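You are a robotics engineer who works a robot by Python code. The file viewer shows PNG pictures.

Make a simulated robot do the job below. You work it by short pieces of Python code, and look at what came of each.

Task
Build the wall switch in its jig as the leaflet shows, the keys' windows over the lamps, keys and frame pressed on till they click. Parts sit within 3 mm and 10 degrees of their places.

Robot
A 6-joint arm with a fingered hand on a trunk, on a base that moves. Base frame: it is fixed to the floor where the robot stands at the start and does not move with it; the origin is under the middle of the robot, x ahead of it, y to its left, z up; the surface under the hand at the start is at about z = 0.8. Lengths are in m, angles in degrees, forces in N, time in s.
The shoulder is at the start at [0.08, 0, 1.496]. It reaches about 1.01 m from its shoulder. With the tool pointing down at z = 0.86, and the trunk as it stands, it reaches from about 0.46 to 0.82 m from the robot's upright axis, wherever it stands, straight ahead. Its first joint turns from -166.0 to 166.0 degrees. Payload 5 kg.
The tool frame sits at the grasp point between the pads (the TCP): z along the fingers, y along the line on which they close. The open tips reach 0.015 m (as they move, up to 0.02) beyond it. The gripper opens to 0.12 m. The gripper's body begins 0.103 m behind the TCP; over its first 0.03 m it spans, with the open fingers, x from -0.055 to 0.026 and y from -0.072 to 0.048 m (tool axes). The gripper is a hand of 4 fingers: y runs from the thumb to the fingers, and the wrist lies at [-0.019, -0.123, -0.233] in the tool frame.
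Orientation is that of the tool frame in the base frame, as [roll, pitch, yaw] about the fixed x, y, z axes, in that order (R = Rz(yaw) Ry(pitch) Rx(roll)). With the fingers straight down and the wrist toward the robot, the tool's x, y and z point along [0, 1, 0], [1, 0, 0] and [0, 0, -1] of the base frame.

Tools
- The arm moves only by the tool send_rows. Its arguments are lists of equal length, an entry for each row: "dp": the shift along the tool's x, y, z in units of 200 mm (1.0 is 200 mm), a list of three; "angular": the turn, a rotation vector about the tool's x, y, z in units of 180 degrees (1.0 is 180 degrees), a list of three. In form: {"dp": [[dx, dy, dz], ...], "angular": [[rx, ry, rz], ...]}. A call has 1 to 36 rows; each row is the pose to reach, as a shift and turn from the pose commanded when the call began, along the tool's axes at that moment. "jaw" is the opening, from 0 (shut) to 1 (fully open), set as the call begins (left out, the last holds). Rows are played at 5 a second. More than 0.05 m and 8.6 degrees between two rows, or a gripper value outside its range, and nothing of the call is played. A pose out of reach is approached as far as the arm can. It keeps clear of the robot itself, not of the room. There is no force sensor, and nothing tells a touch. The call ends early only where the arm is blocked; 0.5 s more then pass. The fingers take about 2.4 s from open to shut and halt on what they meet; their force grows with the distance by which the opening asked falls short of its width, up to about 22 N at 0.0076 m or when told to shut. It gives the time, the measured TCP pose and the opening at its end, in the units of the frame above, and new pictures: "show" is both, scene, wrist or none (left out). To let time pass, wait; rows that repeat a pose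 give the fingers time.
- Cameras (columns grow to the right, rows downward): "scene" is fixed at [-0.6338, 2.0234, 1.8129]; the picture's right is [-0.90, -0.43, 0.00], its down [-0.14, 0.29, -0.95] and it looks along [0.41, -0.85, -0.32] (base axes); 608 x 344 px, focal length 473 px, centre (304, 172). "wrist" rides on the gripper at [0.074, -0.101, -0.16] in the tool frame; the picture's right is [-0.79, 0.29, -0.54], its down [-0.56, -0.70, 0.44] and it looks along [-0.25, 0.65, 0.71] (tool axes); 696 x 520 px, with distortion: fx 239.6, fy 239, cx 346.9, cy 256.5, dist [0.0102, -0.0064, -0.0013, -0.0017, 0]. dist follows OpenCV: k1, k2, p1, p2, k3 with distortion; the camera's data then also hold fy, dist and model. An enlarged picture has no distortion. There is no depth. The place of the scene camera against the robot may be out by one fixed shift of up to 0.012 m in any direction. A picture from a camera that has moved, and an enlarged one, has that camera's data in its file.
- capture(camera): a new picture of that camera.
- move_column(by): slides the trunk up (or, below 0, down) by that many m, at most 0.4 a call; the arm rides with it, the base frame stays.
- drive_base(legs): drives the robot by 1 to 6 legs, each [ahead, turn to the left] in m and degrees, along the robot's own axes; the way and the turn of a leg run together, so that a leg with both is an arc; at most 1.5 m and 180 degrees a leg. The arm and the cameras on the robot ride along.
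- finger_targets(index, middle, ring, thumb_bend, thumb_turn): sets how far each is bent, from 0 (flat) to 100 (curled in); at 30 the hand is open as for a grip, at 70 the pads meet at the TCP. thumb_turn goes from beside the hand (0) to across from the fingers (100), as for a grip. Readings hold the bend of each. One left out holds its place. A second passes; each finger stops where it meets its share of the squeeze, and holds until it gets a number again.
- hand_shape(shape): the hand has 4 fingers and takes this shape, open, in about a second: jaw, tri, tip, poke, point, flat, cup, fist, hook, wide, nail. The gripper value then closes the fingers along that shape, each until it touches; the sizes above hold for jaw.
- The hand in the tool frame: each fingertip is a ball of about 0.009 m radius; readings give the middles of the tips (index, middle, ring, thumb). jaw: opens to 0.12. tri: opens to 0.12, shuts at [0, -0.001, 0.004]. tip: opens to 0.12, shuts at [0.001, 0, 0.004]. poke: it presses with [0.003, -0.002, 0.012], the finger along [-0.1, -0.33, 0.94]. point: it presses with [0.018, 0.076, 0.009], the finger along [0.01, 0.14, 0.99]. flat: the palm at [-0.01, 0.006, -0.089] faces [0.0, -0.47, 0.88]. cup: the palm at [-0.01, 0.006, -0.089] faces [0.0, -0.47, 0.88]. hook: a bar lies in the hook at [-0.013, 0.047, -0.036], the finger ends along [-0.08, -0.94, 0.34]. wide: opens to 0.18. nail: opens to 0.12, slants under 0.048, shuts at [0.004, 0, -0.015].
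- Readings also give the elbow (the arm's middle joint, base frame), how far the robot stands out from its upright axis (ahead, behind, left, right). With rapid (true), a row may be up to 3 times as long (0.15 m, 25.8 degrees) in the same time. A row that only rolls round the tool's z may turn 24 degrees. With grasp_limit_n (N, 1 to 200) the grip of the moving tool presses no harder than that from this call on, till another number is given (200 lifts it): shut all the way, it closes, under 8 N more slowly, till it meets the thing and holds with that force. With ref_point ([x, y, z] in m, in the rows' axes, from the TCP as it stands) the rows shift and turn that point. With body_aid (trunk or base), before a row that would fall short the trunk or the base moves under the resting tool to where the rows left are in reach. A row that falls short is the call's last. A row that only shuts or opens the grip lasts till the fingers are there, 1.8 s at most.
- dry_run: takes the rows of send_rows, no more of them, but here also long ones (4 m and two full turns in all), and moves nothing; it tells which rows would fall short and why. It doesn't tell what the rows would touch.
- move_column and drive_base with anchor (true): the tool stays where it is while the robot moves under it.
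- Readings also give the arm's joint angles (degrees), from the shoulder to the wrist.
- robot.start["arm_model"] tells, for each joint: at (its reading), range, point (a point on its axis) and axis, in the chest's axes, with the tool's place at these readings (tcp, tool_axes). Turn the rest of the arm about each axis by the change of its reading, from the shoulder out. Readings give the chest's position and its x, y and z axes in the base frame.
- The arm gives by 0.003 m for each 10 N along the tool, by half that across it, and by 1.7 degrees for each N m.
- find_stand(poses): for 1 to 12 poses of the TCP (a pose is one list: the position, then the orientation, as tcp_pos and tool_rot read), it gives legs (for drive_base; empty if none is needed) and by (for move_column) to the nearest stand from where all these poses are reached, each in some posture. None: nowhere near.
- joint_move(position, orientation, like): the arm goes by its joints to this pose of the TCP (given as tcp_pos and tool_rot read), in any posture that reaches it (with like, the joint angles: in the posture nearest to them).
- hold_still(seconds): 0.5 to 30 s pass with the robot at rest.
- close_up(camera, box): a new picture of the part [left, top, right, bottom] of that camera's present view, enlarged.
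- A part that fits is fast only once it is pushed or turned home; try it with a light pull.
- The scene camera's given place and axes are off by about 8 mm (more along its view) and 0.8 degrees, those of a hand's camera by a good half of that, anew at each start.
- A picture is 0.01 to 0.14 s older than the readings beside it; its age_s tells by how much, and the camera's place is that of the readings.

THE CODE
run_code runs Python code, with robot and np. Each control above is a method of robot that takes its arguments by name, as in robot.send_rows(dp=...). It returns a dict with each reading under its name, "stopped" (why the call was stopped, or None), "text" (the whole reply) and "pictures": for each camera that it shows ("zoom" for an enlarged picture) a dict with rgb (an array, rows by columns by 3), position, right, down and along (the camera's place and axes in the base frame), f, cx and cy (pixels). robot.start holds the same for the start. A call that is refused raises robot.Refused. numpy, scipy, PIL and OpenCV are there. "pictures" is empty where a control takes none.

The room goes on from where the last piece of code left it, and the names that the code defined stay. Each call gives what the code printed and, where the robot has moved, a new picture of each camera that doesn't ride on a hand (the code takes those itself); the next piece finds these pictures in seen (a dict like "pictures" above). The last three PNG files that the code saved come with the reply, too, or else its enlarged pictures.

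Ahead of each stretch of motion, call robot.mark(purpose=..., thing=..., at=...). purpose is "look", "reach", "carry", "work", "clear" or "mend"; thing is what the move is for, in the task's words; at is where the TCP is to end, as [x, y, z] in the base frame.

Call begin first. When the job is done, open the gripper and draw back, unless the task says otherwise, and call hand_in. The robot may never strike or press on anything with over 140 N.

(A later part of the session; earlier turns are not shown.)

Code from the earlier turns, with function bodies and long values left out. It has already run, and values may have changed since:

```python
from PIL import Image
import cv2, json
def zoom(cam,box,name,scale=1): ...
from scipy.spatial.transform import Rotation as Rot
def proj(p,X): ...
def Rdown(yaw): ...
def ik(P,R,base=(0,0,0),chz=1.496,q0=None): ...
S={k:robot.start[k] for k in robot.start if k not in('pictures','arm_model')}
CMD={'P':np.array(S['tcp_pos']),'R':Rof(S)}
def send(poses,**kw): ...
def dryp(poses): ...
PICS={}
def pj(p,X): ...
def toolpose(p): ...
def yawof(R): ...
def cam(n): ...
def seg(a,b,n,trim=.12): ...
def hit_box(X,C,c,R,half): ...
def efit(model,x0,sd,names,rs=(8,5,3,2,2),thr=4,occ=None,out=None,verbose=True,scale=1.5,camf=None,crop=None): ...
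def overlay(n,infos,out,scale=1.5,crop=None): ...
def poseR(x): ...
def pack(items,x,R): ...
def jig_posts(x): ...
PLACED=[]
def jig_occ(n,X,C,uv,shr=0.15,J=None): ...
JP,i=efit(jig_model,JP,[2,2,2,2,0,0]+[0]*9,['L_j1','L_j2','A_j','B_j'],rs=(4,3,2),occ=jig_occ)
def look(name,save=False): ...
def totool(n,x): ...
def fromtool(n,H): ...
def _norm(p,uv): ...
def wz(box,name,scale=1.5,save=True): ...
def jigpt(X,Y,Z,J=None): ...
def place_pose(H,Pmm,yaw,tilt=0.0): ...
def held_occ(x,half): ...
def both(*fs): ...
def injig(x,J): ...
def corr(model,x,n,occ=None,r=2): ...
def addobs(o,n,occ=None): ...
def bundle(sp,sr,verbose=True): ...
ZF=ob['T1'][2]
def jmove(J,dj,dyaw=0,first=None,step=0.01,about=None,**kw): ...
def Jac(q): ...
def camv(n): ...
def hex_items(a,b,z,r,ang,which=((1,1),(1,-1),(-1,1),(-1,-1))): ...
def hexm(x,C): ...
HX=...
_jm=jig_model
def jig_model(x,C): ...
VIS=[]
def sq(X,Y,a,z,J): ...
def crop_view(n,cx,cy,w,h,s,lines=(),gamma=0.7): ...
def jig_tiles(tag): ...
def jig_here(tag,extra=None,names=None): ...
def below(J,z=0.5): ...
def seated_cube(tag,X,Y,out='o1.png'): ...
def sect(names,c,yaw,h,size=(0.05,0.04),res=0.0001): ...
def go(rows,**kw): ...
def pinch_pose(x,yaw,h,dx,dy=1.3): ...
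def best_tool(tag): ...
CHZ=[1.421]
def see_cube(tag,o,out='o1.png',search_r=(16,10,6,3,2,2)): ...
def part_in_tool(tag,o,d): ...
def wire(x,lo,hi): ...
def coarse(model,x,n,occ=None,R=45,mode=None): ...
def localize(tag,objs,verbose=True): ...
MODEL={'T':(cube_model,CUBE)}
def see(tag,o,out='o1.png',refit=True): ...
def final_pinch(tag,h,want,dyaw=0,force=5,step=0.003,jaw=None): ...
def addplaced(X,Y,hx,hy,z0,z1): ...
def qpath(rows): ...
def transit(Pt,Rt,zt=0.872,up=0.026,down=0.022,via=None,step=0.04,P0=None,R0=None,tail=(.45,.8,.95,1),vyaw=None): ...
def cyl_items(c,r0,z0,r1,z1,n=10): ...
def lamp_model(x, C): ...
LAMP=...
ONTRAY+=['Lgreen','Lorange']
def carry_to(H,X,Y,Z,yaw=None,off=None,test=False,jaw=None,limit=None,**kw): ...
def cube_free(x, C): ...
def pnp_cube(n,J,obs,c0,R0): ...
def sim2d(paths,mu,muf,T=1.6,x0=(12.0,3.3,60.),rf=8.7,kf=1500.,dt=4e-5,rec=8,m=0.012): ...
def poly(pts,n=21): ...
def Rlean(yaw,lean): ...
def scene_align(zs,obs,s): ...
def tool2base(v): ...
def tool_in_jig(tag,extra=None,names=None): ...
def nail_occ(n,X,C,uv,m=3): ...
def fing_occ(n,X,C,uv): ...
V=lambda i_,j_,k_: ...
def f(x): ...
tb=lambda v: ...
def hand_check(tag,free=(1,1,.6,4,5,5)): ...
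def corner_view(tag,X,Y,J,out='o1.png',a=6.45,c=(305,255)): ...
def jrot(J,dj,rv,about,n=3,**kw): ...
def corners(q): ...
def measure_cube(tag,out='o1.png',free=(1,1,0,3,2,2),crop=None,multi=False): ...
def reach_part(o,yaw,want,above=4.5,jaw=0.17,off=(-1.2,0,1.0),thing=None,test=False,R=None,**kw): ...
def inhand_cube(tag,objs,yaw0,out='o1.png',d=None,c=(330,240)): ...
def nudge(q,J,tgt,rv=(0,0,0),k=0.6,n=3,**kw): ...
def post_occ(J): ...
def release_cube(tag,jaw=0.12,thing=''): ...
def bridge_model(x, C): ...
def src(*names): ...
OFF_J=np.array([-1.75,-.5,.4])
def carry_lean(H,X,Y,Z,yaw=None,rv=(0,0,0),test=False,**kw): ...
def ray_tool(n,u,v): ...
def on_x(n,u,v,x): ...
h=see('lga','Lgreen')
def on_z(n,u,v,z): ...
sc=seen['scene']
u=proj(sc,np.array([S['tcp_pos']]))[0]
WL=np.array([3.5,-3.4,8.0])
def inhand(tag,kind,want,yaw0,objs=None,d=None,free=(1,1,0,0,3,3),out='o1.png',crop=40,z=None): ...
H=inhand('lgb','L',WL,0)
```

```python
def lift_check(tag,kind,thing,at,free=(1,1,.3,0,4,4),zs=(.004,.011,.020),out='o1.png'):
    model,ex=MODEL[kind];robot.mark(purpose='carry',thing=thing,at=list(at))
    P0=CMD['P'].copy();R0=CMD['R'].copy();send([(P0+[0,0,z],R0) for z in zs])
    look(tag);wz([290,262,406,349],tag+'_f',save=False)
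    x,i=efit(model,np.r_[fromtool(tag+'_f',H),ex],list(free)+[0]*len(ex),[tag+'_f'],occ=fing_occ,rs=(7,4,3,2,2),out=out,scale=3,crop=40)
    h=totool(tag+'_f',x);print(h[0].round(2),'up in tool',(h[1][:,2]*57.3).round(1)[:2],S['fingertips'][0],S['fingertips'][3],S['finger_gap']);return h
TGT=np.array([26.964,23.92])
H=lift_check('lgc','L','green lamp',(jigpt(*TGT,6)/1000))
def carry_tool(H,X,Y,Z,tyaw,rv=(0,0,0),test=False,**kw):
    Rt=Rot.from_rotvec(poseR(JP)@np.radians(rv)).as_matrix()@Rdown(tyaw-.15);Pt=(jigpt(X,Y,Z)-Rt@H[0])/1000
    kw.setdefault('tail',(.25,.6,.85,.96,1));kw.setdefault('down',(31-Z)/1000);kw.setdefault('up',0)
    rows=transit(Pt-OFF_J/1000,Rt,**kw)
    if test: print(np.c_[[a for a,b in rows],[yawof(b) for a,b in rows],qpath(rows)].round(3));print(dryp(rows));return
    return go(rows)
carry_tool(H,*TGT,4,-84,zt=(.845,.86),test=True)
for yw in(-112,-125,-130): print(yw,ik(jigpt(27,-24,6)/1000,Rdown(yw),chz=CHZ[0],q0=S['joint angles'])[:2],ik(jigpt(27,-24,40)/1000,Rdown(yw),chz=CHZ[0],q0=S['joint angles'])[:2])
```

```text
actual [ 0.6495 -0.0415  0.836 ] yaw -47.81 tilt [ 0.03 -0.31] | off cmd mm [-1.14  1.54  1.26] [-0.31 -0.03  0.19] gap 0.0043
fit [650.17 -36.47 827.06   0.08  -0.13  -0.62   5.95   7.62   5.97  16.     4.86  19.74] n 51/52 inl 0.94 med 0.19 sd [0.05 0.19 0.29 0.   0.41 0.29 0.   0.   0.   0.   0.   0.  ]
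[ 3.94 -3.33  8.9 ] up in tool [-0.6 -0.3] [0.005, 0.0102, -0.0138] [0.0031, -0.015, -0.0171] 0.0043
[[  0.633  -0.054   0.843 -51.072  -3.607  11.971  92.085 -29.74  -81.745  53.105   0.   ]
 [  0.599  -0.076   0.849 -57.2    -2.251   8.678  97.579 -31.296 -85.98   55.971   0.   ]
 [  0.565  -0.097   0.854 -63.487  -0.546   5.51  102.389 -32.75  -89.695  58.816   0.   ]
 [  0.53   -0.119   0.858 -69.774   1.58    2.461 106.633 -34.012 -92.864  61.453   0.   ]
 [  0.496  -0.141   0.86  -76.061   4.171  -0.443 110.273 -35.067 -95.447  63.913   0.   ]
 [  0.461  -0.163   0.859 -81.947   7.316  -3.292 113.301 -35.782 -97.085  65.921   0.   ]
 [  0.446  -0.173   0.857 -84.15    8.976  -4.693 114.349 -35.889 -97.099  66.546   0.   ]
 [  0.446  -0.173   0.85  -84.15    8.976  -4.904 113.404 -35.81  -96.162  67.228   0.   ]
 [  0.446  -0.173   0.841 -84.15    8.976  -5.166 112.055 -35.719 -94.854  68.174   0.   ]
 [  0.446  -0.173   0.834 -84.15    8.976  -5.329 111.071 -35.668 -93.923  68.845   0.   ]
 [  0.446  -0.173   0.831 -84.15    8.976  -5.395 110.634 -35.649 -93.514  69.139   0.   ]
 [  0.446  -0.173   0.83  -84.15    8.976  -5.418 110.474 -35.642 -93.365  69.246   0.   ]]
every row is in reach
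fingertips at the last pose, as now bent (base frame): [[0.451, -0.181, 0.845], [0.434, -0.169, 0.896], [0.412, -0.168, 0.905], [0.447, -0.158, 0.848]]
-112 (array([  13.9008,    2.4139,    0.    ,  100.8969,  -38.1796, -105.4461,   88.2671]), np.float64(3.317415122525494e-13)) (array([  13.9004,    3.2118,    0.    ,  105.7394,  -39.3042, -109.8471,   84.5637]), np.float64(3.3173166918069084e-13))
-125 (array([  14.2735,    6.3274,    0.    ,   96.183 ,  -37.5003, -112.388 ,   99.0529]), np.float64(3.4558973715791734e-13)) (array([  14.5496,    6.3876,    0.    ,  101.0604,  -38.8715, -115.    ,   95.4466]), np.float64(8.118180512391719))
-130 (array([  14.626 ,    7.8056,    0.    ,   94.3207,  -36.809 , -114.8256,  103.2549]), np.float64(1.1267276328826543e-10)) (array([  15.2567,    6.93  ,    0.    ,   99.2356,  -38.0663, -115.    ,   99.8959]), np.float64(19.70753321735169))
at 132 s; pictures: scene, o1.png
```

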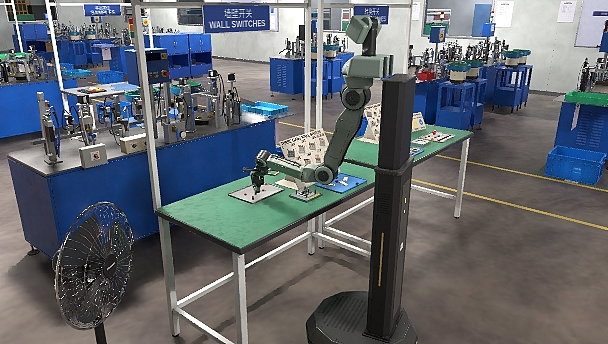

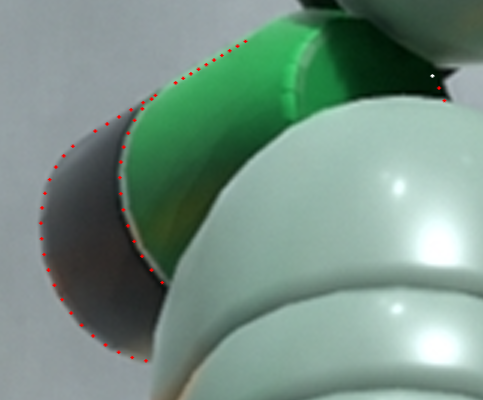

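```python
def measure_part(tag,kind,half,free,out='o1.png',crop=None,zmin=0.1,multi=None,rs=(7,4,3,2,2),postocc=True):
    model,ex=MODEL[kind]
    look(tag);wz([290,262,406,349],tag+'_f',save=False);jig_tiles(tag)
    x0=np.r_[fromtool(tag+'_f',H),ex]
    J,ij=efit(jig_model,JP,[2,2,1.5,.5,.15,.15]+[0]*9,[tag+'_j',tag+'_j2',tag+'_f'],rs=(14,9,5,3,2,2),occ=both(jig_occ,fing_occ,held_occ(x0,half)),verbose=False)
    def pocc(n,X,C,uv):
        R=poseR(J);o=np.zeros(len(X),bool)
        for lo,hi in list(jig_posts(J))+PLACED:
            lo=np.array(lo,float);hi=np.array(hi,float);o|=hit_box(X,C,R@((lo+hi)/2)+J[:3],R,(hi-lo)/2+[.3,.3,2 if hi[2]>20 else .3])
        return o
    oc=both(fing_occ,below(J,zmin),*([pocc] if postocc else []));best=[]
    for dv_ in (multi or [(0,0,0)]):
        y=x0.copy();y[3:6]+=dv_
        if multi: y=coarse(model,y,tag+'_f',oc,R=12)
        best.append(efit(model,y,list(free)+[0]*len(ex),[tag+'_f'],occ=oc,rs=rs,verbose=False))
    xc,ic=max(best,key=lambda k:k[1]['n']*k[1]['inl'])
    if out: overlay(tag+'_f',[ij,ic],out,crop=crop)
    q=injig(xc,J);Pt,Rt=toolpose(PICS[tag]);tj=poseR(J).T@(Pt*1000-J[:3]);tb=poseR(JP)@tj+JP[:3]
    VIS.append((tag,tb,CMD['P']*1000,S['joint angles'],S['tcp_pos']))
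    print('part inl %.2f n %d, jig inl %.2f n %d'%(ic['inl'],ic['n'],ij['inl'],ij['n']),'in hand',totool(tag+'_f',xc)[0].round(2),S['fingertips'][0],S['fingertips'][3],'\nPART IN JIG',q.round(2),'up(deg)',(poseR(q)[:2,2]*57.3).round(1),'sd',ic['sd'][:6].round(2),'tool seen - cmd',(tb-CMD['P']*1000).round(2));return q,J,xc
r=carry_tool(H,*TGT,4,-76,zt=(.845,.86))
q,J,xc=measure_part('lgd','L',(6.2,6.2,10),(1,1,.2,0,3,3))
```

```text
actual [ 0.4436 -0.1734  0.831 ] yaw -76.27 tilt [-0.09  0.  ] | off cmd mm [-2.97  0.17  0.92] [ 0.    0.09 -0.12] gap 0.0043
part inl 0.90 n 51, jig inl 0.78 n 139 in hand [ 4.09 -3.33  8.93] [0.005, 0.0102, -0.0138] [0.0031, -0.015, -0.0171] 
PART IN JIG [ 26.53  24.28   4.49 -13.9    0.41  -0.66] up(deg) [-0.7 -0.2] sd [0.07 0.13 0.2  0.   0.42 0.33] tool seen - cmd [-2.21 -0.04  0.94]
at 135 s; pictures: scene, o1.png
```

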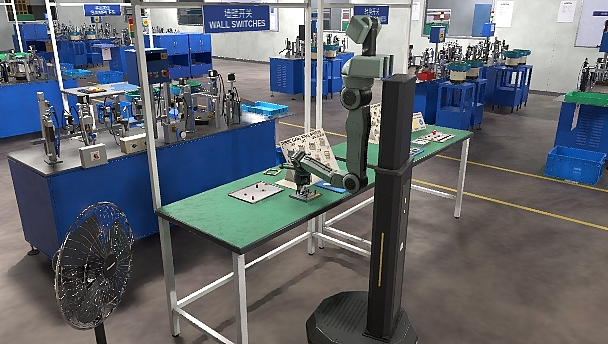

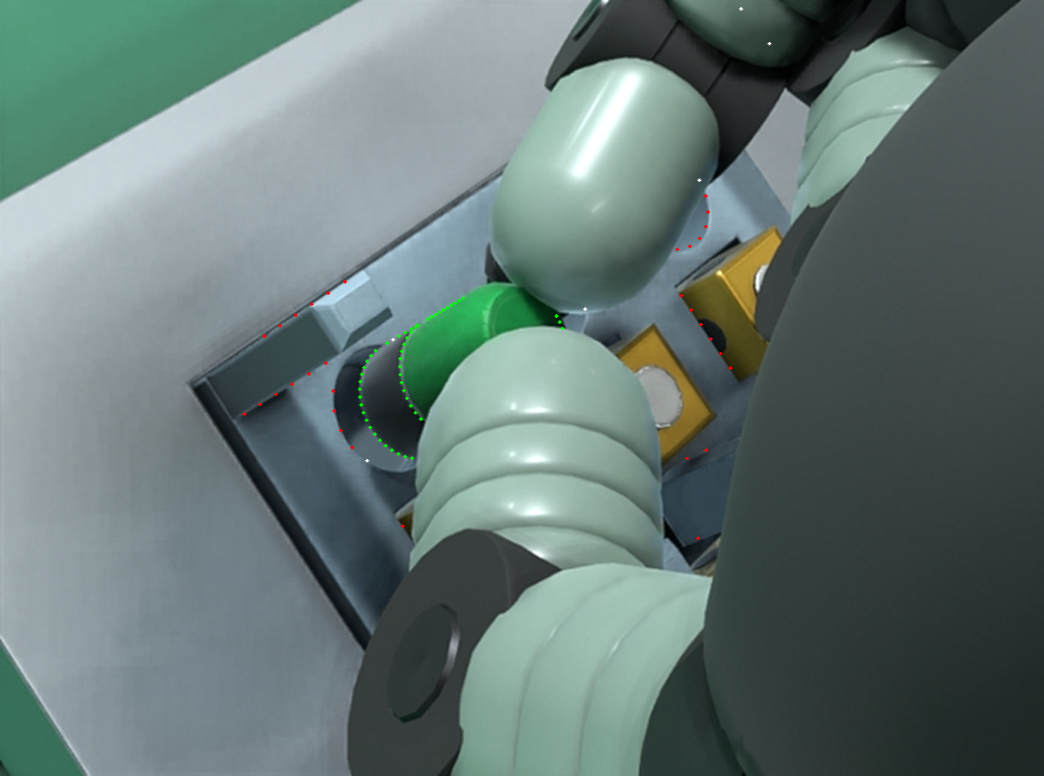

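```python
def ring(X,Y,r,z,J): return np.array([jigpt(X+r*np.cos(t),Y+r*np.sin(t),z,J) for t in np.linspace(0,2*np.pi,60)])/1000
def lamp_view(tag,J,out='o1.png',c=(275,265)):
    A=crop_view(tag+'_f',*c,120,110,5,gamma=.55);B=crop_view(tag+'_f',*c,120,110,5,[(ring(*TGT,6.42,0,J),(255,0,0))],gamma=.55)
    Image.fromarray(np.hstack([A,B])).save(out)
H=totool('lgd_f',xc)
r=nudge(q,J,[*TGT,1.0],(0,0,0),k=0.4,n=2)
q,J,xc=measure_part('lge','L',(6.2,6.2,10),(1,1,.2,0,3,3),out=None);lamp_view('lge',J)
```

```text
nudge [ 0.24 -0.24 -3.19]
actual [ 0.4452 -0.1731  0.8287] yaw -76.29 tilt [-0.14 -0.17] | off cmd mm [-1.53  0.79  1.81] [-0.17  0.14 -0.14] gap 0.0043
part inl 0.75 n 51, jig inl 0.81 n 133 in hand [ 4.   -3.36  8.96] [0.005, 0.0102, -0.0138] [0.0031, -0.015, -0.0171] 
PART IN JIG [ 27.67  24.99   1.48 -13.63   0.23  -0.49] up(deg) [-0.5 -0.1] sd [0.09 0.14 0.2  0.   0.53 0.41] tool seen - cmd [-1.02  0.63  1.14]
at 136 s; pictures: scene, o1.png
```

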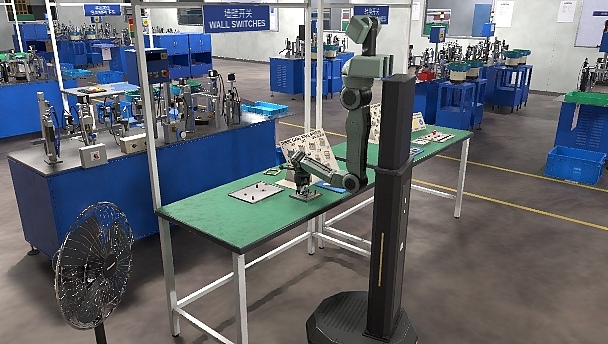

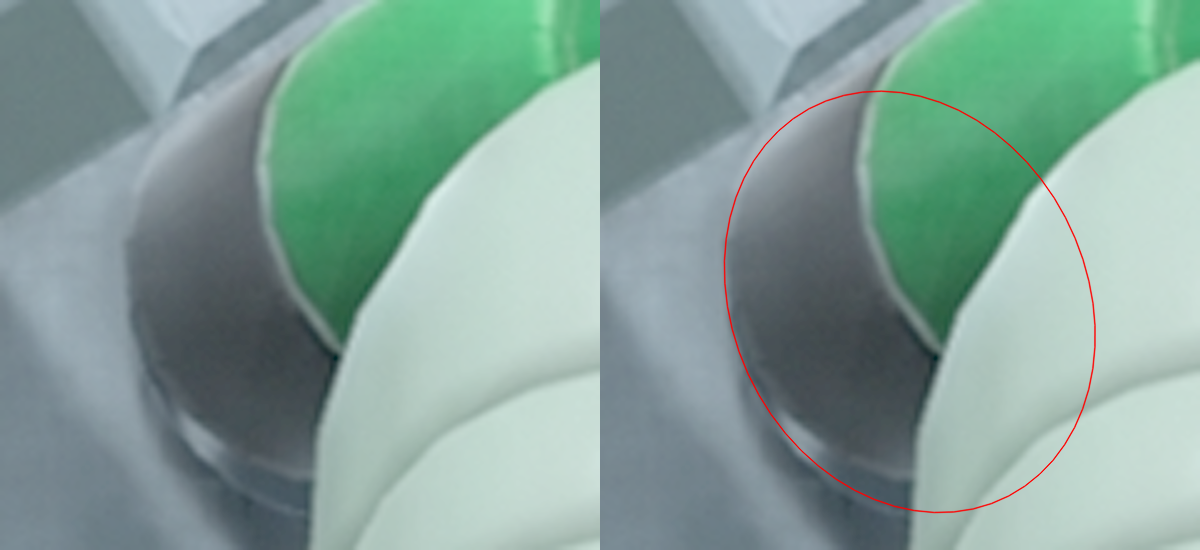

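```python
r=jrot(J,[-0.6,-0.9,-0.5],(0,0,0),H[0],n=1)
q,J,xc=measure_part('lgf','L',(6.2,6.2,10),(1,1,.2,0,3,3),out=None);lamp_view('lgf',J)
```

```text
actual [ 0.4451 -0.1729  0.8273] yaw -76.33 tilt [-0.13 -0.09] | off cmd mm [-0.77  1.67  0.93] [-0.09  0.13 -0.18] gap 0.0043
part inl 0.88 n 32, jig inl 0.74 n 158 in hand [ 4.14 -3.47  8.94] [0.005, 0.0102, -0.0138] [0.0031, -0.015, -0.0171] 
PART IN JIG [ 26.64  23.71  -1.55 -13.82   1.68  -0.52] up(deg) [-0.9 -1.5] sd [0.15 0.37 0.2  0.   1.78 0.65] tool seen - cmd [-1.67  0.14 -1.46]
at 137 s; pictures: scene, o1.png
```

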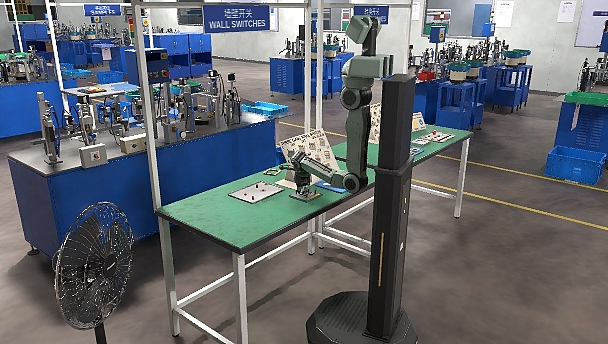

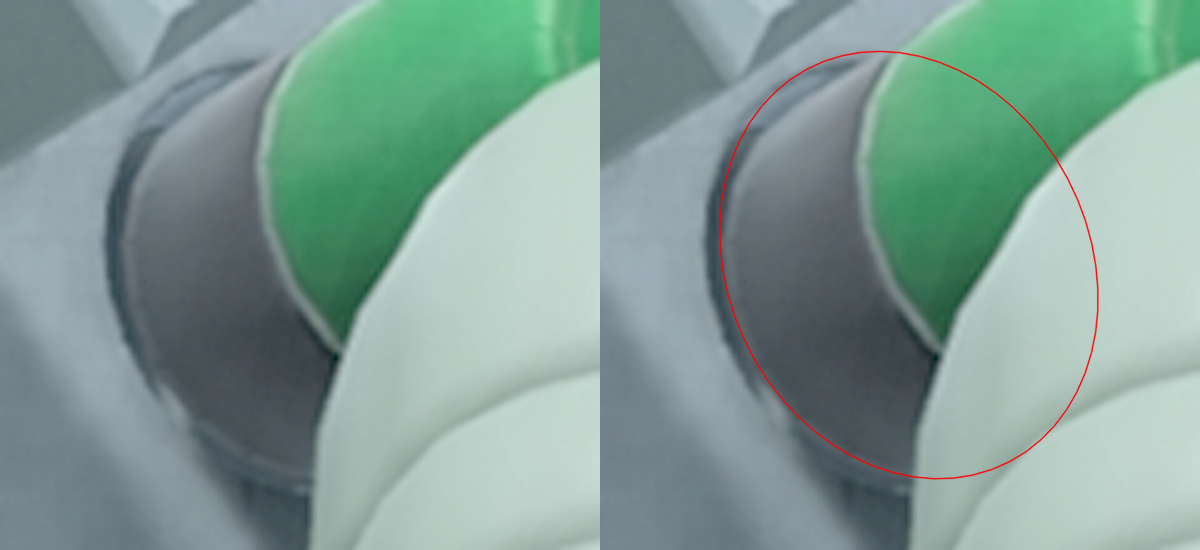

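```python
x0=np.r_[fromtool('lgf_f',H),LAMP]
J,ij=efit(jig_model,JP,[2,2,1.5,.5,.15,.15]+[0]*9,['lgf_j','lgf_j2','lgf_f'],rs=(14,9,5,3,2,2),occ=both(jig_occ,fing_occ,held_occ(x0,(6.2,6.2,10))))
overlay('lgf_j',[ij],'a1.png',1);overlay('lgf_j2',[ij],'a2.png',1);overlay('lgf_f',[ij],'a3.png',1)
Image.fromarray(np.vstack([np.hstack([np.array(Image.open('a1.png')),np.array(Image.open('a2.png'))]),np.hstack([np.array(Image.open('a3.png')),PICS['lgf']['rgb']])])).save('o1.png')
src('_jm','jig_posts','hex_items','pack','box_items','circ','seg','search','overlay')
```

```text
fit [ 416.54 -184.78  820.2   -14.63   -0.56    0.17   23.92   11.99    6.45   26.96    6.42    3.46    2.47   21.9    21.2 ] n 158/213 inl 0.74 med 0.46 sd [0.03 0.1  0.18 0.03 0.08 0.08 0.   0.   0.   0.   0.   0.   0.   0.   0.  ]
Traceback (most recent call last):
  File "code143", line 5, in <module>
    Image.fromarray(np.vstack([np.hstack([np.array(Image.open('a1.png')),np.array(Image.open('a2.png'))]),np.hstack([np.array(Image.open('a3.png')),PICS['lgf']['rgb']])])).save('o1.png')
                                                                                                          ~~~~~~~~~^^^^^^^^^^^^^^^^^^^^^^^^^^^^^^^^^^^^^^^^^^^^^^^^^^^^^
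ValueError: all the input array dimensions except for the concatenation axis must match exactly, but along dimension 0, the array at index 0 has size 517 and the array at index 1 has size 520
at 137 s; pictures: a1.png, a2.png, a3.png
```

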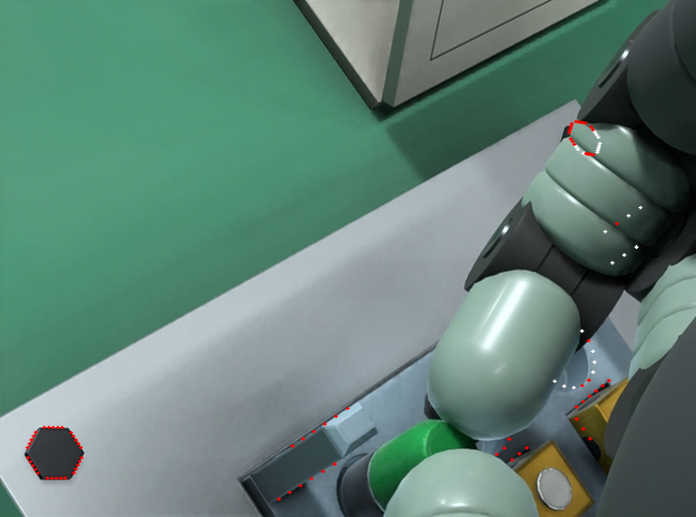

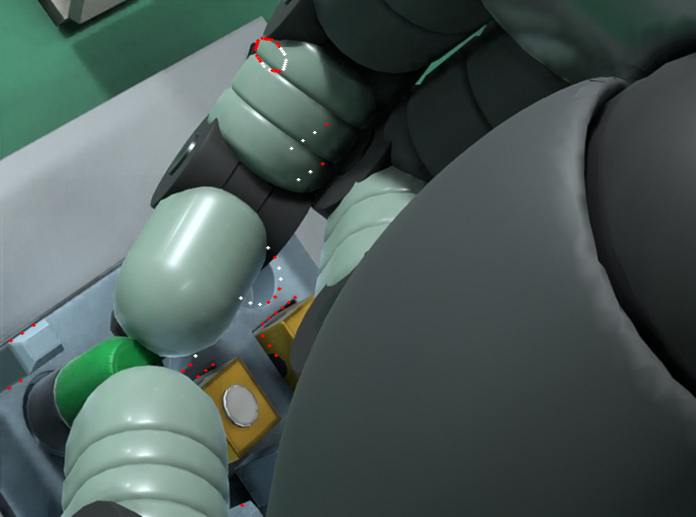

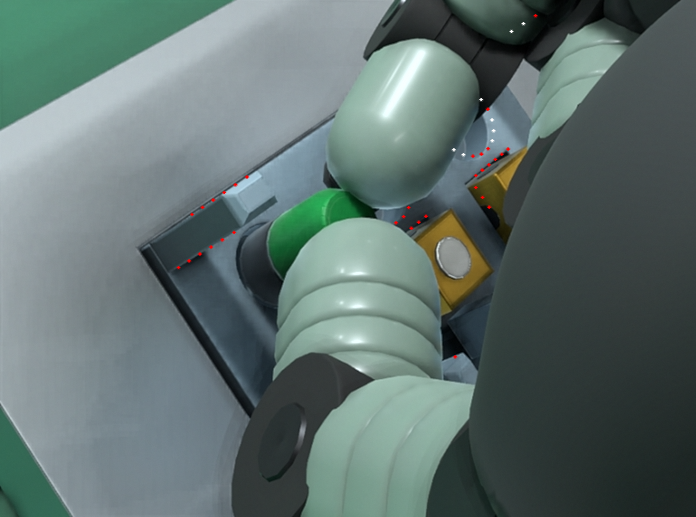

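```python
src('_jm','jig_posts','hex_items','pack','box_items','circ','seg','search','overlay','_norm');print(HX)
Image.fromarray(crop_view('lgf',400,300,400,400,3,gamma=.8)).save('o1.png')
```

```text
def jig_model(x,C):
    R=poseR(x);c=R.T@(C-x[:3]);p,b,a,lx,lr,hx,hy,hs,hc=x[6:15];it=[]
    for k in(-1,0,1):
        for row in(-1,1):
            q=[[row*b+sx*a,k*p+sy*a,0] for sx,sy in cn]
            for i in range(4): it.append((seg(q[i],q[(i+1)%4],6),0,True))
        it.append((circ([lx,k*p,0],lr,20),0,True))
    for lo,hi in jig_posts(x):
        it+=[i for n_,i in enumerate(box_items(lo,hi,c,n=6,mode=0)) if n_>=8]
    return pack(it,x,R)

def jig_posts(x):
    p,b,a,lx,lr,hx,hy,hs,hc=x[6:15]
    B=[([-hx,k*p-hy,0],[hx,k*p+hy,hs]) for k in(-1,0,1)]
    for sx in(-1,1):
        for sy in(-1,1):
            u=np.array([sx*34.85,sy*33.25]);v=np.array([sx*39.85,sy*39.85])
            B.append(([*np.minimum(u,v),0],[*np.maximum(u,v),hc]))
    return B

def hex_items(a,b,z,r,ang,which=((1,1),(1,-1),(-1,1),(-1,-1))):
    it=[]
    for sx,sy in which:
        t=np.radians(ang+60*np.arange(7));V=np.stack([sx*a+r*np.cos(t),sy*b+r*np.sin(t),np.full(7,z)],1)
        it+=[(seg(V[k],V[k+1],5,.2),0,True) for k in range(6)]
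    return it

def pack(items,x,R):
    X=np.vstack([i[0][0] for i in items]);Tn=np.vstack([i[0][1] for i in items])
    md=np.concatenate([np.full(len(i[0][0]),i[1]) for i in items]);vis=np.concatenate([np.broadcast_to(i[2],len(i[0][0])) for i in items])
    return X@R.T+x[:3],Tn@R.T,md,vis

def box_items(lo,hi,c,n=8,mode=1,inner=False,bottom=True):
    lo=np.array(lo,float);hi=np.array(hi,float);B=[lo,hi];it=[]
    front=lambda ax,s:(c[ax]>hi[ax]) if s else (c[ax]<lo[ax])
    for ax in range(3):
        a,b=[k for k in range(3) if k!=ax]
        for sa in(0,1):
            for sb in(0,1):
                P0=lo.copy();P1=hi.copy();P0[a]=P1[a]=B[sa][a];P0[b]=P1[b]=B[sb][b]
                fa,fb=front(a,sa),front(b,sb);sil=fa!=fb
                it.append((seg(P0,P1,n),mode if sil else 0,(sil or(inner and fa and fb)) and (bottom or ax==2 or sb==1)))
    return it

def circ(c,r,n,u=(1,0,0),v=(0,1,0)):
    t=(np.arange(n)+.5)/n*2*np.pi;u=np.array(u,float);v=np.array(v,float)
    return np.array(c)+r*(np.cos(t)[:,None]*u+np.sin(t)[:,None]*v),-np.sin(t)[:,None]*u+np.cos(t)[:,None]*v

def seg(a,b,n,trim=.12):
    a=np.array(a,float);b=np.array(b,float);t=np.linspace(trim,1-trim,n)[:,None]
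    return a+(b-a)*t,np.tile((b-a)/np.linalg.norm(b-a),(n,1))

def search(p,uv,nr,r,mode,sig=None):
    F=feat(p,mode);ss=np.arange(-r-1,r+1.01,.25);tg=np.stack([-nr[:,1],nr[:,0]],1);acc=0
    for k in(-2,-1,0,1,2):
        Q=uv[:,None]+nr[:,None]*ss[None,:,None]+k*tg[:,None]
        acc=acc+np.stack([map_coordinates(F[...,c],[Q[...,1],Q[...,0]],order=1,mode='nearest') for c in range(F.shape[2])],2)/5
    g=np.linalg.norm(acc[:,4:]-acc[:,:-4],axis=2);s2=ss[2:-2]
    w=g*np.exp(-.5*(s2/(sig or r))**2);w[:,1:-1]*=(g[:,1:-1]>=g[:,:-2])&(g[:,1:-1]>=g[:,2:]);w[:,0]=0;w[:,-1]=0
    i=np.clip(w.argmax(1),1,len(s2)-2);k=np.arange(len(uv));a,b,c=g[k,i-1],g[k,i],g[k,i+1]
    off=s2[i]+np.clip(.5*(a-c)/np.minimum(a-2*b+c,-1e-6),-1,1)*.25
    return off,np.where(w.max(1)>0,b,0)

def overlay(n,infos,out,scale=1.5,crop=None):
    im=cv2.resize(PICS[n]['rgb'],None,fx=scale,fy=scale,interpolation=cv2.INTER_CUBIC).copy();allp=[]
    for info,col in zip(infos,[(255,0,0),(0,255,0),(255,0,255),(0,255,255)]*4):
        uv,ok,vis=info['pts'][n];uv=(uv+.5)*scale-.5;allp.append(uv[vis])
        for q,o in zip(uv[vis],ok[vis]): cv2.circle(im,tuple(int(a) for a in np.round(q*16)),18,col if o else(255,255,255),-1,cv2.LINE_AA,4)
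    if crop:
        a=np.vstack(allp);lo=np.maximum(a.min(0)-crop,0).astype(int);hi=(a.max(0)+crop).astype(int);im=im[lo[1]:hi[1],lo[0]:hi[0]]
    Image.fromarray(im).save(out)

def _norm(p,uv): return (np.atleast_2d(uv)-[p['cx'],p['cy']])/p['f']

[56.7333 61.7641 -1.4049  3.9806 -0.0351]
at 137 s; pictures: o1.png
```

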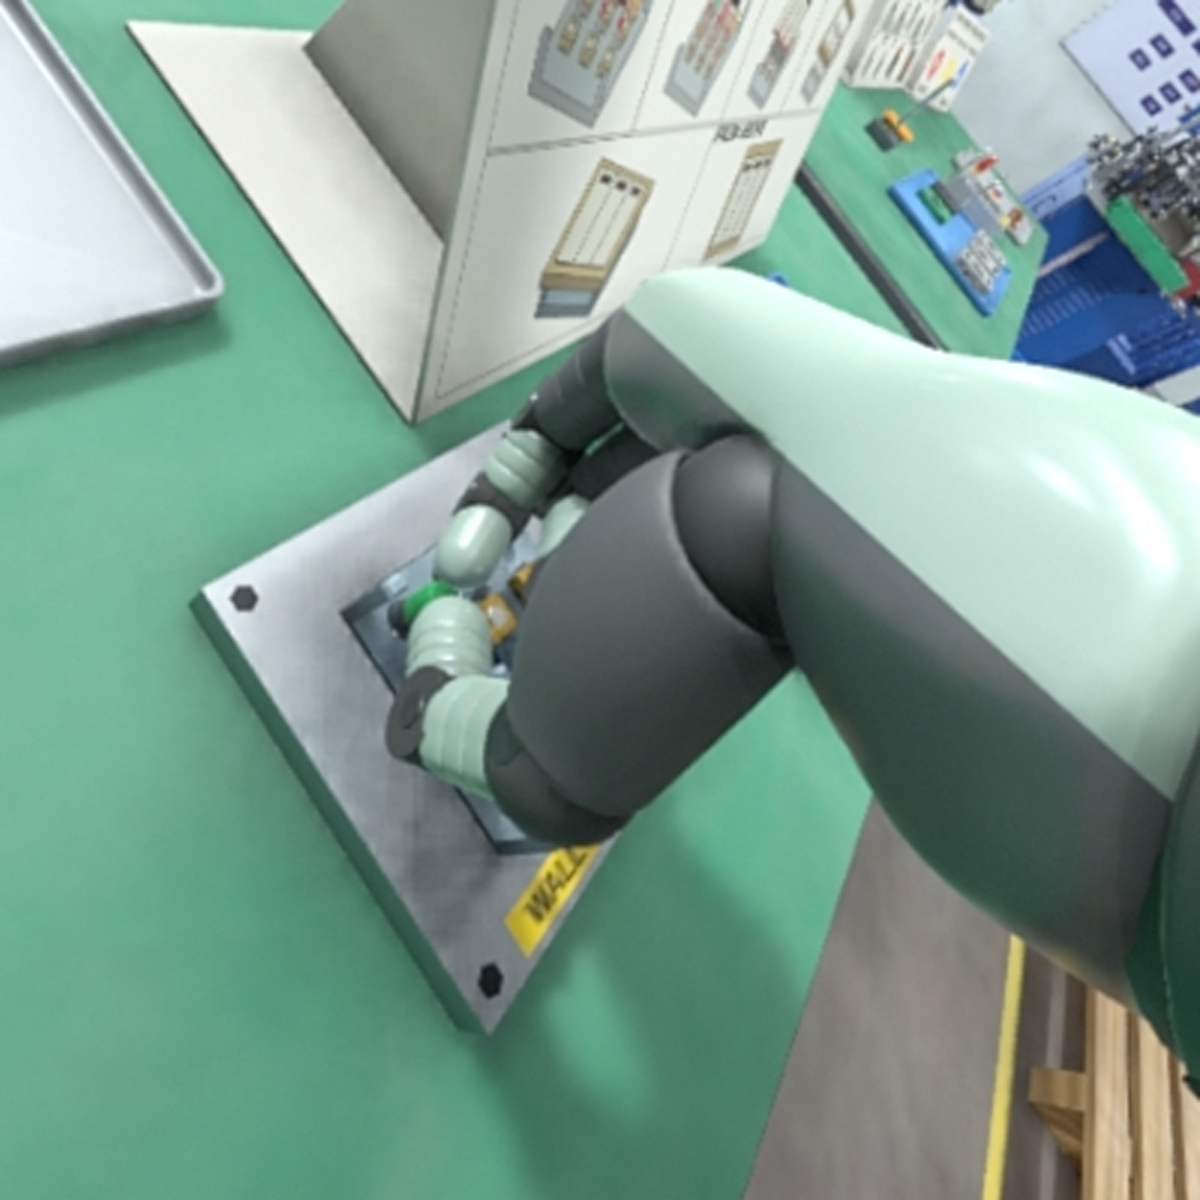

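```python
HB=np.array([(445,510),(470,470),(495,425),(520,385),(595,310),(650,262),(720,252),(1200,392),(1600,480),(1600,1400),(1125,1035),(895,875),(795,695),(628,845),(570,862),(515,848),(478,808),(392,768),(376,720),(398,675),(500,668),(505,610),(527,560),(532,520),(515,540)])/3+[200,100]
HBn=(HB-[346.9,256.5])/239.4
def body_occ(n,X,C,uv):
    p=PICS[n];poly=(HBn*p['f']+[p['cx'],p['cy']]).astype(np.float32)
    return np.array([cv2.pointPolygonTest(poly,(float(a),float(b)),False)>0 for a,b in uv])
def plate_items(a,b,z):
    return [(seg([a,b,z],[a,-b,z],40,.03),0,True),(seg([a,b,z],[-a,b,z],40,.03),0,True),(seg([a,-b,z],[-a,-b,z],30,.03),0,True),(seg([-a,b,z],[-a,-b,z],30,.03),0,True)]
rows_=[]
for tag in('t4g','t4f','t5g','t5f','t5d','t4c'):
    Jt,it_=efit(jig_model,JP,[2,2,1.5,.5,.15,.15]+[0]*9,[tag+'_j',tag+'_j2',tag+'_f'],rs=(14,9,5,3,2,2),occ=both(jig_occ,fing_occ,body_occ),verbose=False)
    mdl=lambda x,C:pack(plate_items(*x),Jt,poseR(Jt))
    x,i=efit(mdl,[64.7,69.7,-2.0],[3,3,0],[tag+'_j',tag+'_j2'],rs=(20,10,5,3,2),occ=both(fing_occ,body_occ),verbose=False);print(tag,x.round(2),i['n'],round(i['inl'],2),round(it_['inl'],2));rows_.append(x)
overlay(tag+'_j',[i],'o1.png',1)
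```

```text
t4g [64.83 69.44 -2.  ] 46 0.76 0.86
t4f [64.82 69.44 -2.  ] 47 0.77 0.86
t5g [64.86 69.48 -2.  ] 57 0.79 0.89
t5f [64.89 69.48 -2.  ] 54 0.81 0.89
t5d [64.87 69.43 -2.  ] 55 0.85 0.93
t4c [64.92 69.51 -2.  ] 43 0.77 0.8
at 137 s; pictures: o1.png
```

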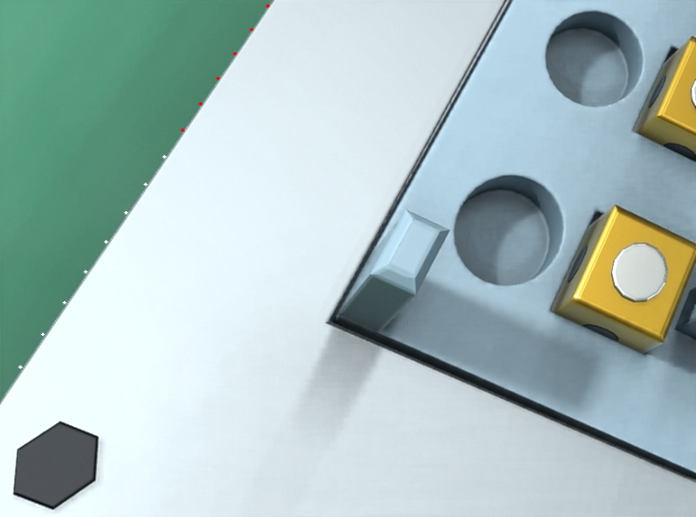

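```python
rows_=[]
for tag in('t4g','t4f','t5g','t5f','t5d','t4c'):
    Jt,it_=efit(jig_model,JP,[2,2,1.5,.5,.15,.15]+[0]*9,[tag+'_j',tag+'_j2',tag+'_f'],rs=(14,9,5,3,2,2),occ=both(jig_occ,fing_occ,body_occ),verbose=False)
    mdl=lambda x,C:pack(plate_items(*x),Jt,poseR(Jt))
    x,i=efit(mdl,[64.85,69.5,-2.0],[1,1,2],[tag+'_j',tag+'_j2'],rs=(6,5,4,3,2),occ=both(fing_occ,body_occ),verbose=False);print(tag,x.round(2),i['n'],i['nvis'],round(i['inl'],2),i['sd'].round(2));rows_.append(x)
```

```text
t4g [64.83 69.48 -2.05] 45 50 0.78 [0.08 0.85 1.03]
t4f [64.83 69.48 -2.06] 46 50 0.78 [0.08 0.85 1.03]
t5g [64.87 69.5  -2.01] 55 57 0.84 [0.02 0.89 0.92]
t5f [64.89 69.49 -2.02] 54 56 0.81 [0.03 0.89 0.92]
t5d [64.87 69.48 -2.06] 54 59 0.87 [0.02 0.88 0.94]
t4c [64.92 69.5  -1.98] 43 51 0.77 [0.1  0.85 1.05]
at 137 s; pictures: none, as the robot has not moved
```

```python
PL=[64.86,69.48,-2.0]
def jig_model(x,C):
    a=_jm(x,C);b=pack(hex_items(*HX,which=((1,1),(1,-1),(-1,1)))+plate_items(*PL)[:2],x,poseR(x))
    return tuple(np.concatenate([u,v]) for u,v in zip(a,b))
def jig_tiles(tag):
    c=cam(tag);u=pj(c,np.array([jigpt(56.7,61.8,0),jigpt(56.7,-61.8,0),jigpt(-56.7,61.8,0)])/1000)
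    def box(l,t): l=float(np.clip(l,0,580));t=float(np.clip(t,0,433));return [l,t,l+116,t+87]
    wz(box(u[0,0]-22,u[0,1]-60),tag+'_j',save=False);wz(box(u[1,0]-70,u[1,1]-14),tag+'_j2',save=False);wz(box(u[2,0]-85,u[2,1]-68),tag+'_j3',save=False)
def jig_here(tag,extra=None,names=None,x0=None):
    oc=both(jig_occ,fing_occ,body_occ,*([extra] if extra else []));names=names or [tag+s for s in('_j','_j2','_j3','_f') if tag+s in PICS]
    return efit(jig_model,JP if x0 is None else x0,[2,2,1.5,.5,.25,.25]+[0]*9,names,rs=(14,9,5,3,2,2),occ=oc,verbose=False)
def measure_part(tag,kind,half,free,out='o1.png',crop=None,zmin=0.1,multi=None,rs=(7,4,3,2,2),postocc=True,new=True,fbox=(290,262,406,349),hz=0):
    model,ex=MODEL[kind]
    if new: look(tag);wz(list(fbox),tag+'_f',save=False);jig_tiles(tag)
    x0=np.r_[fromtool(tag+'_f',H),ex]
    J,ij=jig_here(tag,held_occ(x0,half))
    def pocc(n,X,C,uv):
        R=poseR(J);o=np.zeros(len(X),bool)
        for lo,hi in list(jig_posts(J))+PLACED:
            lo=np.array(lo,float);hi=np.array(hi,float);o|=hit_box(X,C,R@((lo+hi)/2)+J[:3],R,(hi-lo)/2+[.3,.3,2 if hi[2]>20 else .3])
        return o
    oc=both(fing_occ,body_occ,below(J,zmin),*([pocc] if postocc else []));best=[]
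    for dv_ in (multi or [(0,0,0)]):
        y=x0.copy();y[3:6]+=dv_
        if multi: y=coarse(model,y,tag+'_f',oc,R=12)
        best.append(efit(model,y,list(free)+[0]*len(ex),[tag+'_f'],occ=oc,rs=rs,verbose=False))
    xc,ic=max(best,key=lambda k:k[1]['n']*k[1]['inl'])
    if out: overlay(tag+'_f',[ij,ic],out,crop=crop)
    q=injig(xc,J);Pt,Rt=toolpose(PICS[tag]);tj=poseR(J).T@(Pt*1000-J[:3]);tb=poseR(JP)@tj+JP[:3]
    VIS.append((tag,tb,CMD['P']*1000,S['joint angles'],S['tcp_pos']));globals()['IJ']=ij
    print('part inl %.2f n %d, jig inl %.2f n %d'%(ic['inl'],ic['n'],ij['inl'],ij['n']),'in hand',totool(tag+'_f',xc)[0].round(2),S['fingertips'][0],S['fingertips'][3],'\nPART IN JIG',q.round(2),'up(deg)',(poseR(q)[:2,2]*57.3).round(1),'sd',ic['sd'][:6].round(2),'jig sd',ij['sd'][:3].round(2),'tool seen - cmd',(tb-CMD['P']*1000).round(2));return q,J,xc
q,J,xc=measure_part('lgg','L',(6.2,6.2,10),(1,1,.2,0,3,3),out=None,zmin=-3);lamp_view('lgg',J)
overlay('lgg_j',[IJ],'a1.png',1);overlay('lgg_j3',[IJ],'a2.png',1)
Image.fromarray(np.hstack([np.array(Image.open('a1.png')),np.array(Image.open('a2.png'))])).save('o2.png');lamp_view('lgg',J)
```

```text
actual [ 0.4451 -0.1729  0.8273] yaw -76.33 tilt [-0.13 -0.09] | off cmd mm [-0.77  1.67  0.93] [-0.09  0.13 -0.18] gap 0.0043
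part inl 0.83 n 52, jig inl 0.87 n 276 in hand [ 4.6  -4.15  8.92] [0.005, 0.0102, -0.0138] [0.0031, -0.015, -0.0171] 
PART IN JIG [ 26.81  25.27   0.7  -13.71   5.43  -0.32] up(deg) [-1.6 -5.2] sd [0.08 0.14 0.2  0.   0.51 0.37] jig sd [0.01 0.03 0.05] tool seen - cmd [-1.41  0.91  0.79]
at 137 s; pictures: a2.png, o2.png, o1.png
```

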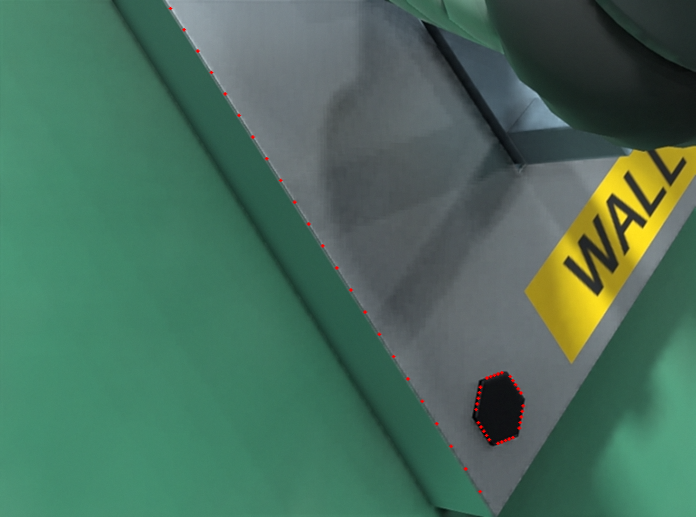

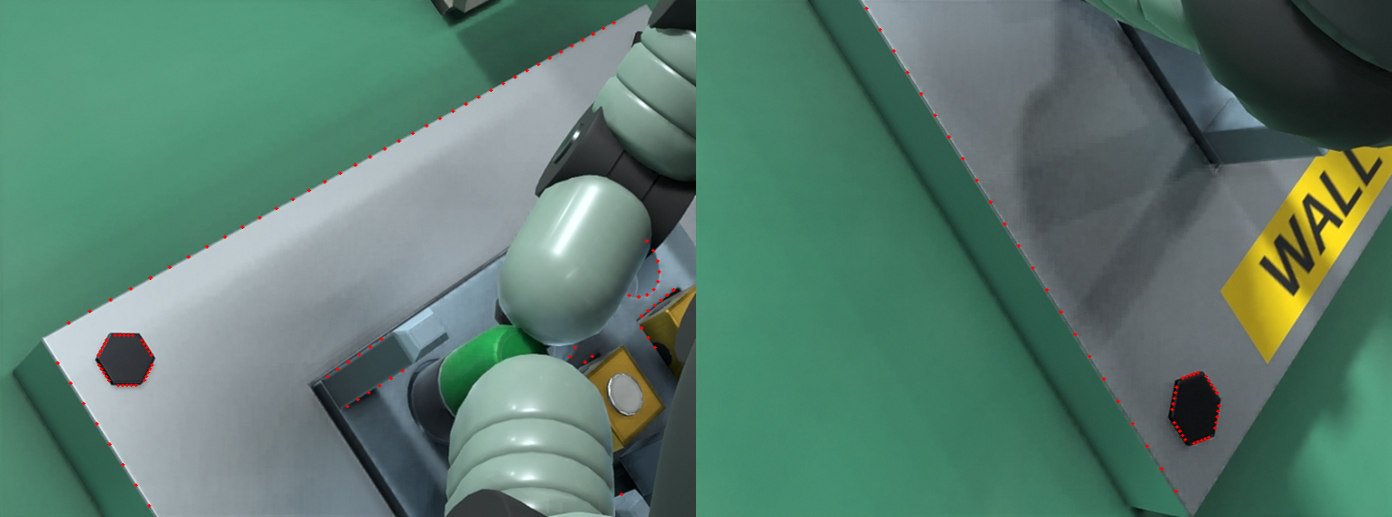

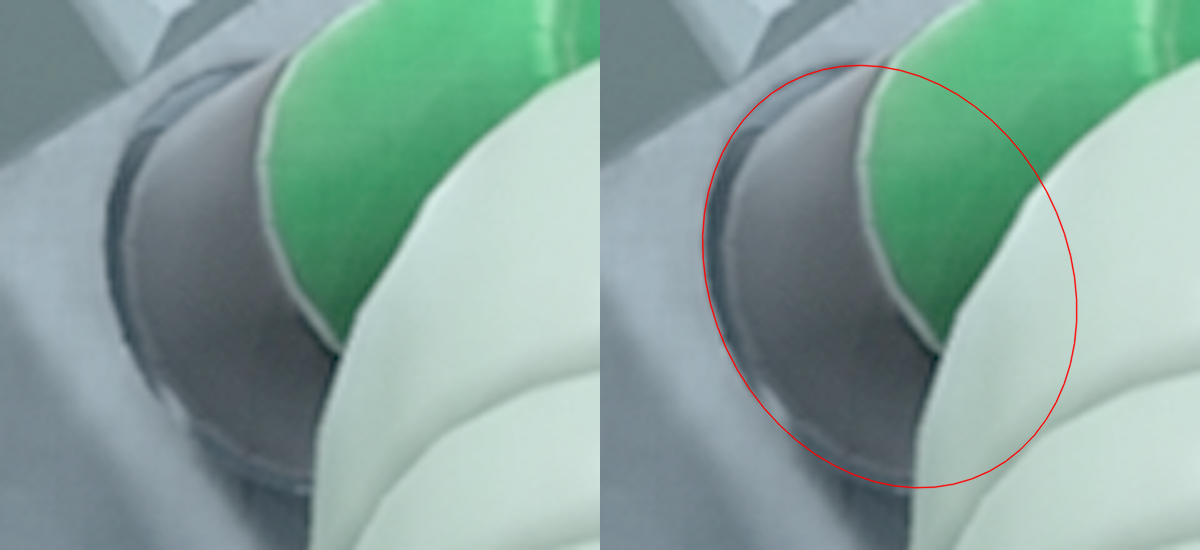

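```python
def held_in_jig(tag,J): return injig(np.r_[fromtool(tag+'_f',H),0],J)
q=held_in_jig('lgg',J);print(q.round(2),H[0])
```

```text
[ 26.76  24.31   0.68 -13.72   0.69  -1.08] [ 4.0918 -3.3292  8.9292]
at 137 s; pictures: none, as the robot has not moved
```

```python
def insert(J,dxy,dz,first=0.25,n=2):
    P0=CMD['P'].copy();R=CMD['R'];d=poseR(J)@np.array([dxy[0],dxy[1],0])/1000
    rows=[(P0+d+[0,0,-first/1000],R)]+[(P0+d+[0,0,-(first+(dz-first)*k/n)/1000],R) for k in range(1,n+1)]
    return send(rows)
r=insert(J,(0.15,-0.4),2.9)
q,J,xc=measure_part('lgh','L',(6.2,6.2,10),(1,1,.2,0,1,1),out=None,zmin=.3);lamp_view('lgh',J);print(held_in_jig('lgh',J).round(2))
```

```text
actual [ 0.4444 -0.1749  0.8238] yaw -76.31 tilt [-0.18 -0.05] | off cmd mm [-1.5   0.09  0.39] [-0.05  0.18 -0.16] gap 0.0043
part inl 0.84 n 32, jig inl 0.88 n 283 in hand [ 4.13 -3.3   8.95] [0.005, 0.0102, -0.0138] [0.0031, -0.015, -0.0171] 
PART IN JIG [ 26.75  23.21  -1.87 -13.72   0.66  -1.35] up(deg) [-1.5 -0.3] sd [0.1  0.22 0.2  0.   0.89 0.44] jig sd [0.01 0.03 0.05] tool seen - cmd [-1.78  0.29  1.16]
[ 26.7   23.21  -1.86 -13.72   0.66  -1.07]
at 138 s; pictures: scene, o1.png
```

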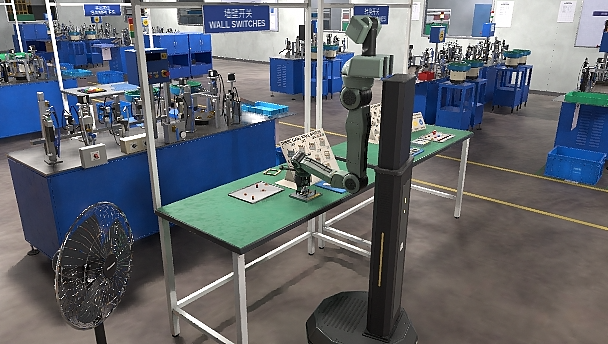

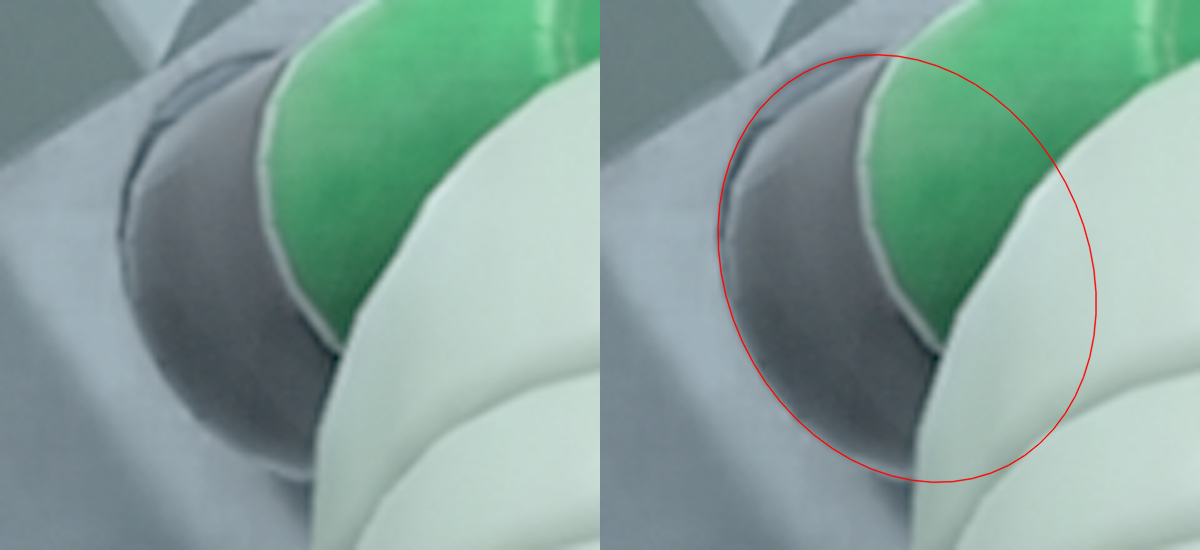

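```python
r=jrot(J,[0.15,0.4,-2.0],(0,0,0),H[0],n=1)
q,J,xc=measure_part('lgi','L',(6.2,6.2,10),(1,1,.2,0,1,1),out=None,zmin=.3);lamp_view('lgi',J,out='o2.png');print(held_in_jig('lgi',J).round(2))
def release_part(tag,kind,thing,zs,yaw=0,free=(.5,.5,2,0,3,3),jaw=0.13,out='o1.png',zmin=.5):
    model,ex=MODEL[kind];robot.mark(purpose='clear',thing=thing,at=(CMD['P']+[0,0,.04]).tolist())
    send([(CMD['P'],CMD['R'])],jaw=jaw);look(tag);wz([290,262,406,349],tag+'_f',save=False);jig_tiles(tag)
    J,ij=jig_here(tag,held_occ(np.r_[jigpt(*TGT,zs[0]),JP[3],0,0],(7,7,10)));best=None
    for z in zs:
        x,i=efit(model,np.r_[jigpt(*TGT,z,J),J[3]+yaw,0,0,ex],list(free)+[0]*len(ex),[tag+'_f'],occ=both(fing_occ,body_occ,below(J,zmin)),rs=(8,5,3,2,2),verbose=False)
        if best is None or i['n']*i['inl']>best[1]['n']*best[1]['inl']: best=x,i
    x,i=best;q=injig(x,J);print('seated:',q.round(2),'n',i['n'],'inl %.2f'%i['inl'],'jig inl %.2f'%ij['inl']);overlay(tag+'_f',[ij,i],out);return q
assert held_in_jig('lgi',J)[2]<-2.5 and np.abs(totool('lgi_f',xc)[0]-H[0]).max()<.6
q=release_part('lgj','L','green lamp',(-6.5,-4.5))
```

```text
actual [ 0.4455 -0.1751  0.8235] yaw -76.32 tilt [-0.16 -0.12] | off cmd mm [-0.63 -0.44  2.02] [-0.12  0.16 -0.17] gap 0.0043
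part inl 0.87 n 30, jig inl 0.86 n 266 in hand [ 3.85 -3.42  8.94] [0.005, 0.0102, -0.0138] [0.0031, -0.015, -0.0171] 
PART IN JIG [ 27.37  23.94  -3.69 -13.73   0.61  -0.57] up(deg) [-0.7 -0.5] sd [0.12 0.23 0.2  0.   0.92 0.57] jig sd [0.01 0.03 0.05] tool seen - cmd [-0.93  0.45  1.33]
[ 27.63  23.98  -3.68 -13.73   0.69  -1.11]
actual [ 0.4454 -0.1751  0.8234] yaw -76.32 tilt [-0.15 -0.1 ] | off cmd mm [-0.79 -0.41  1.98] [-0.1   0.15 -0.17] gap 0.0157
seated: [27.34 24.37 -5.16  0.01  2.94 -1.24] n 42 inl 0.95 jig inl 0.78
at 140 s; pictures: scene, o2.png, o1.png
```

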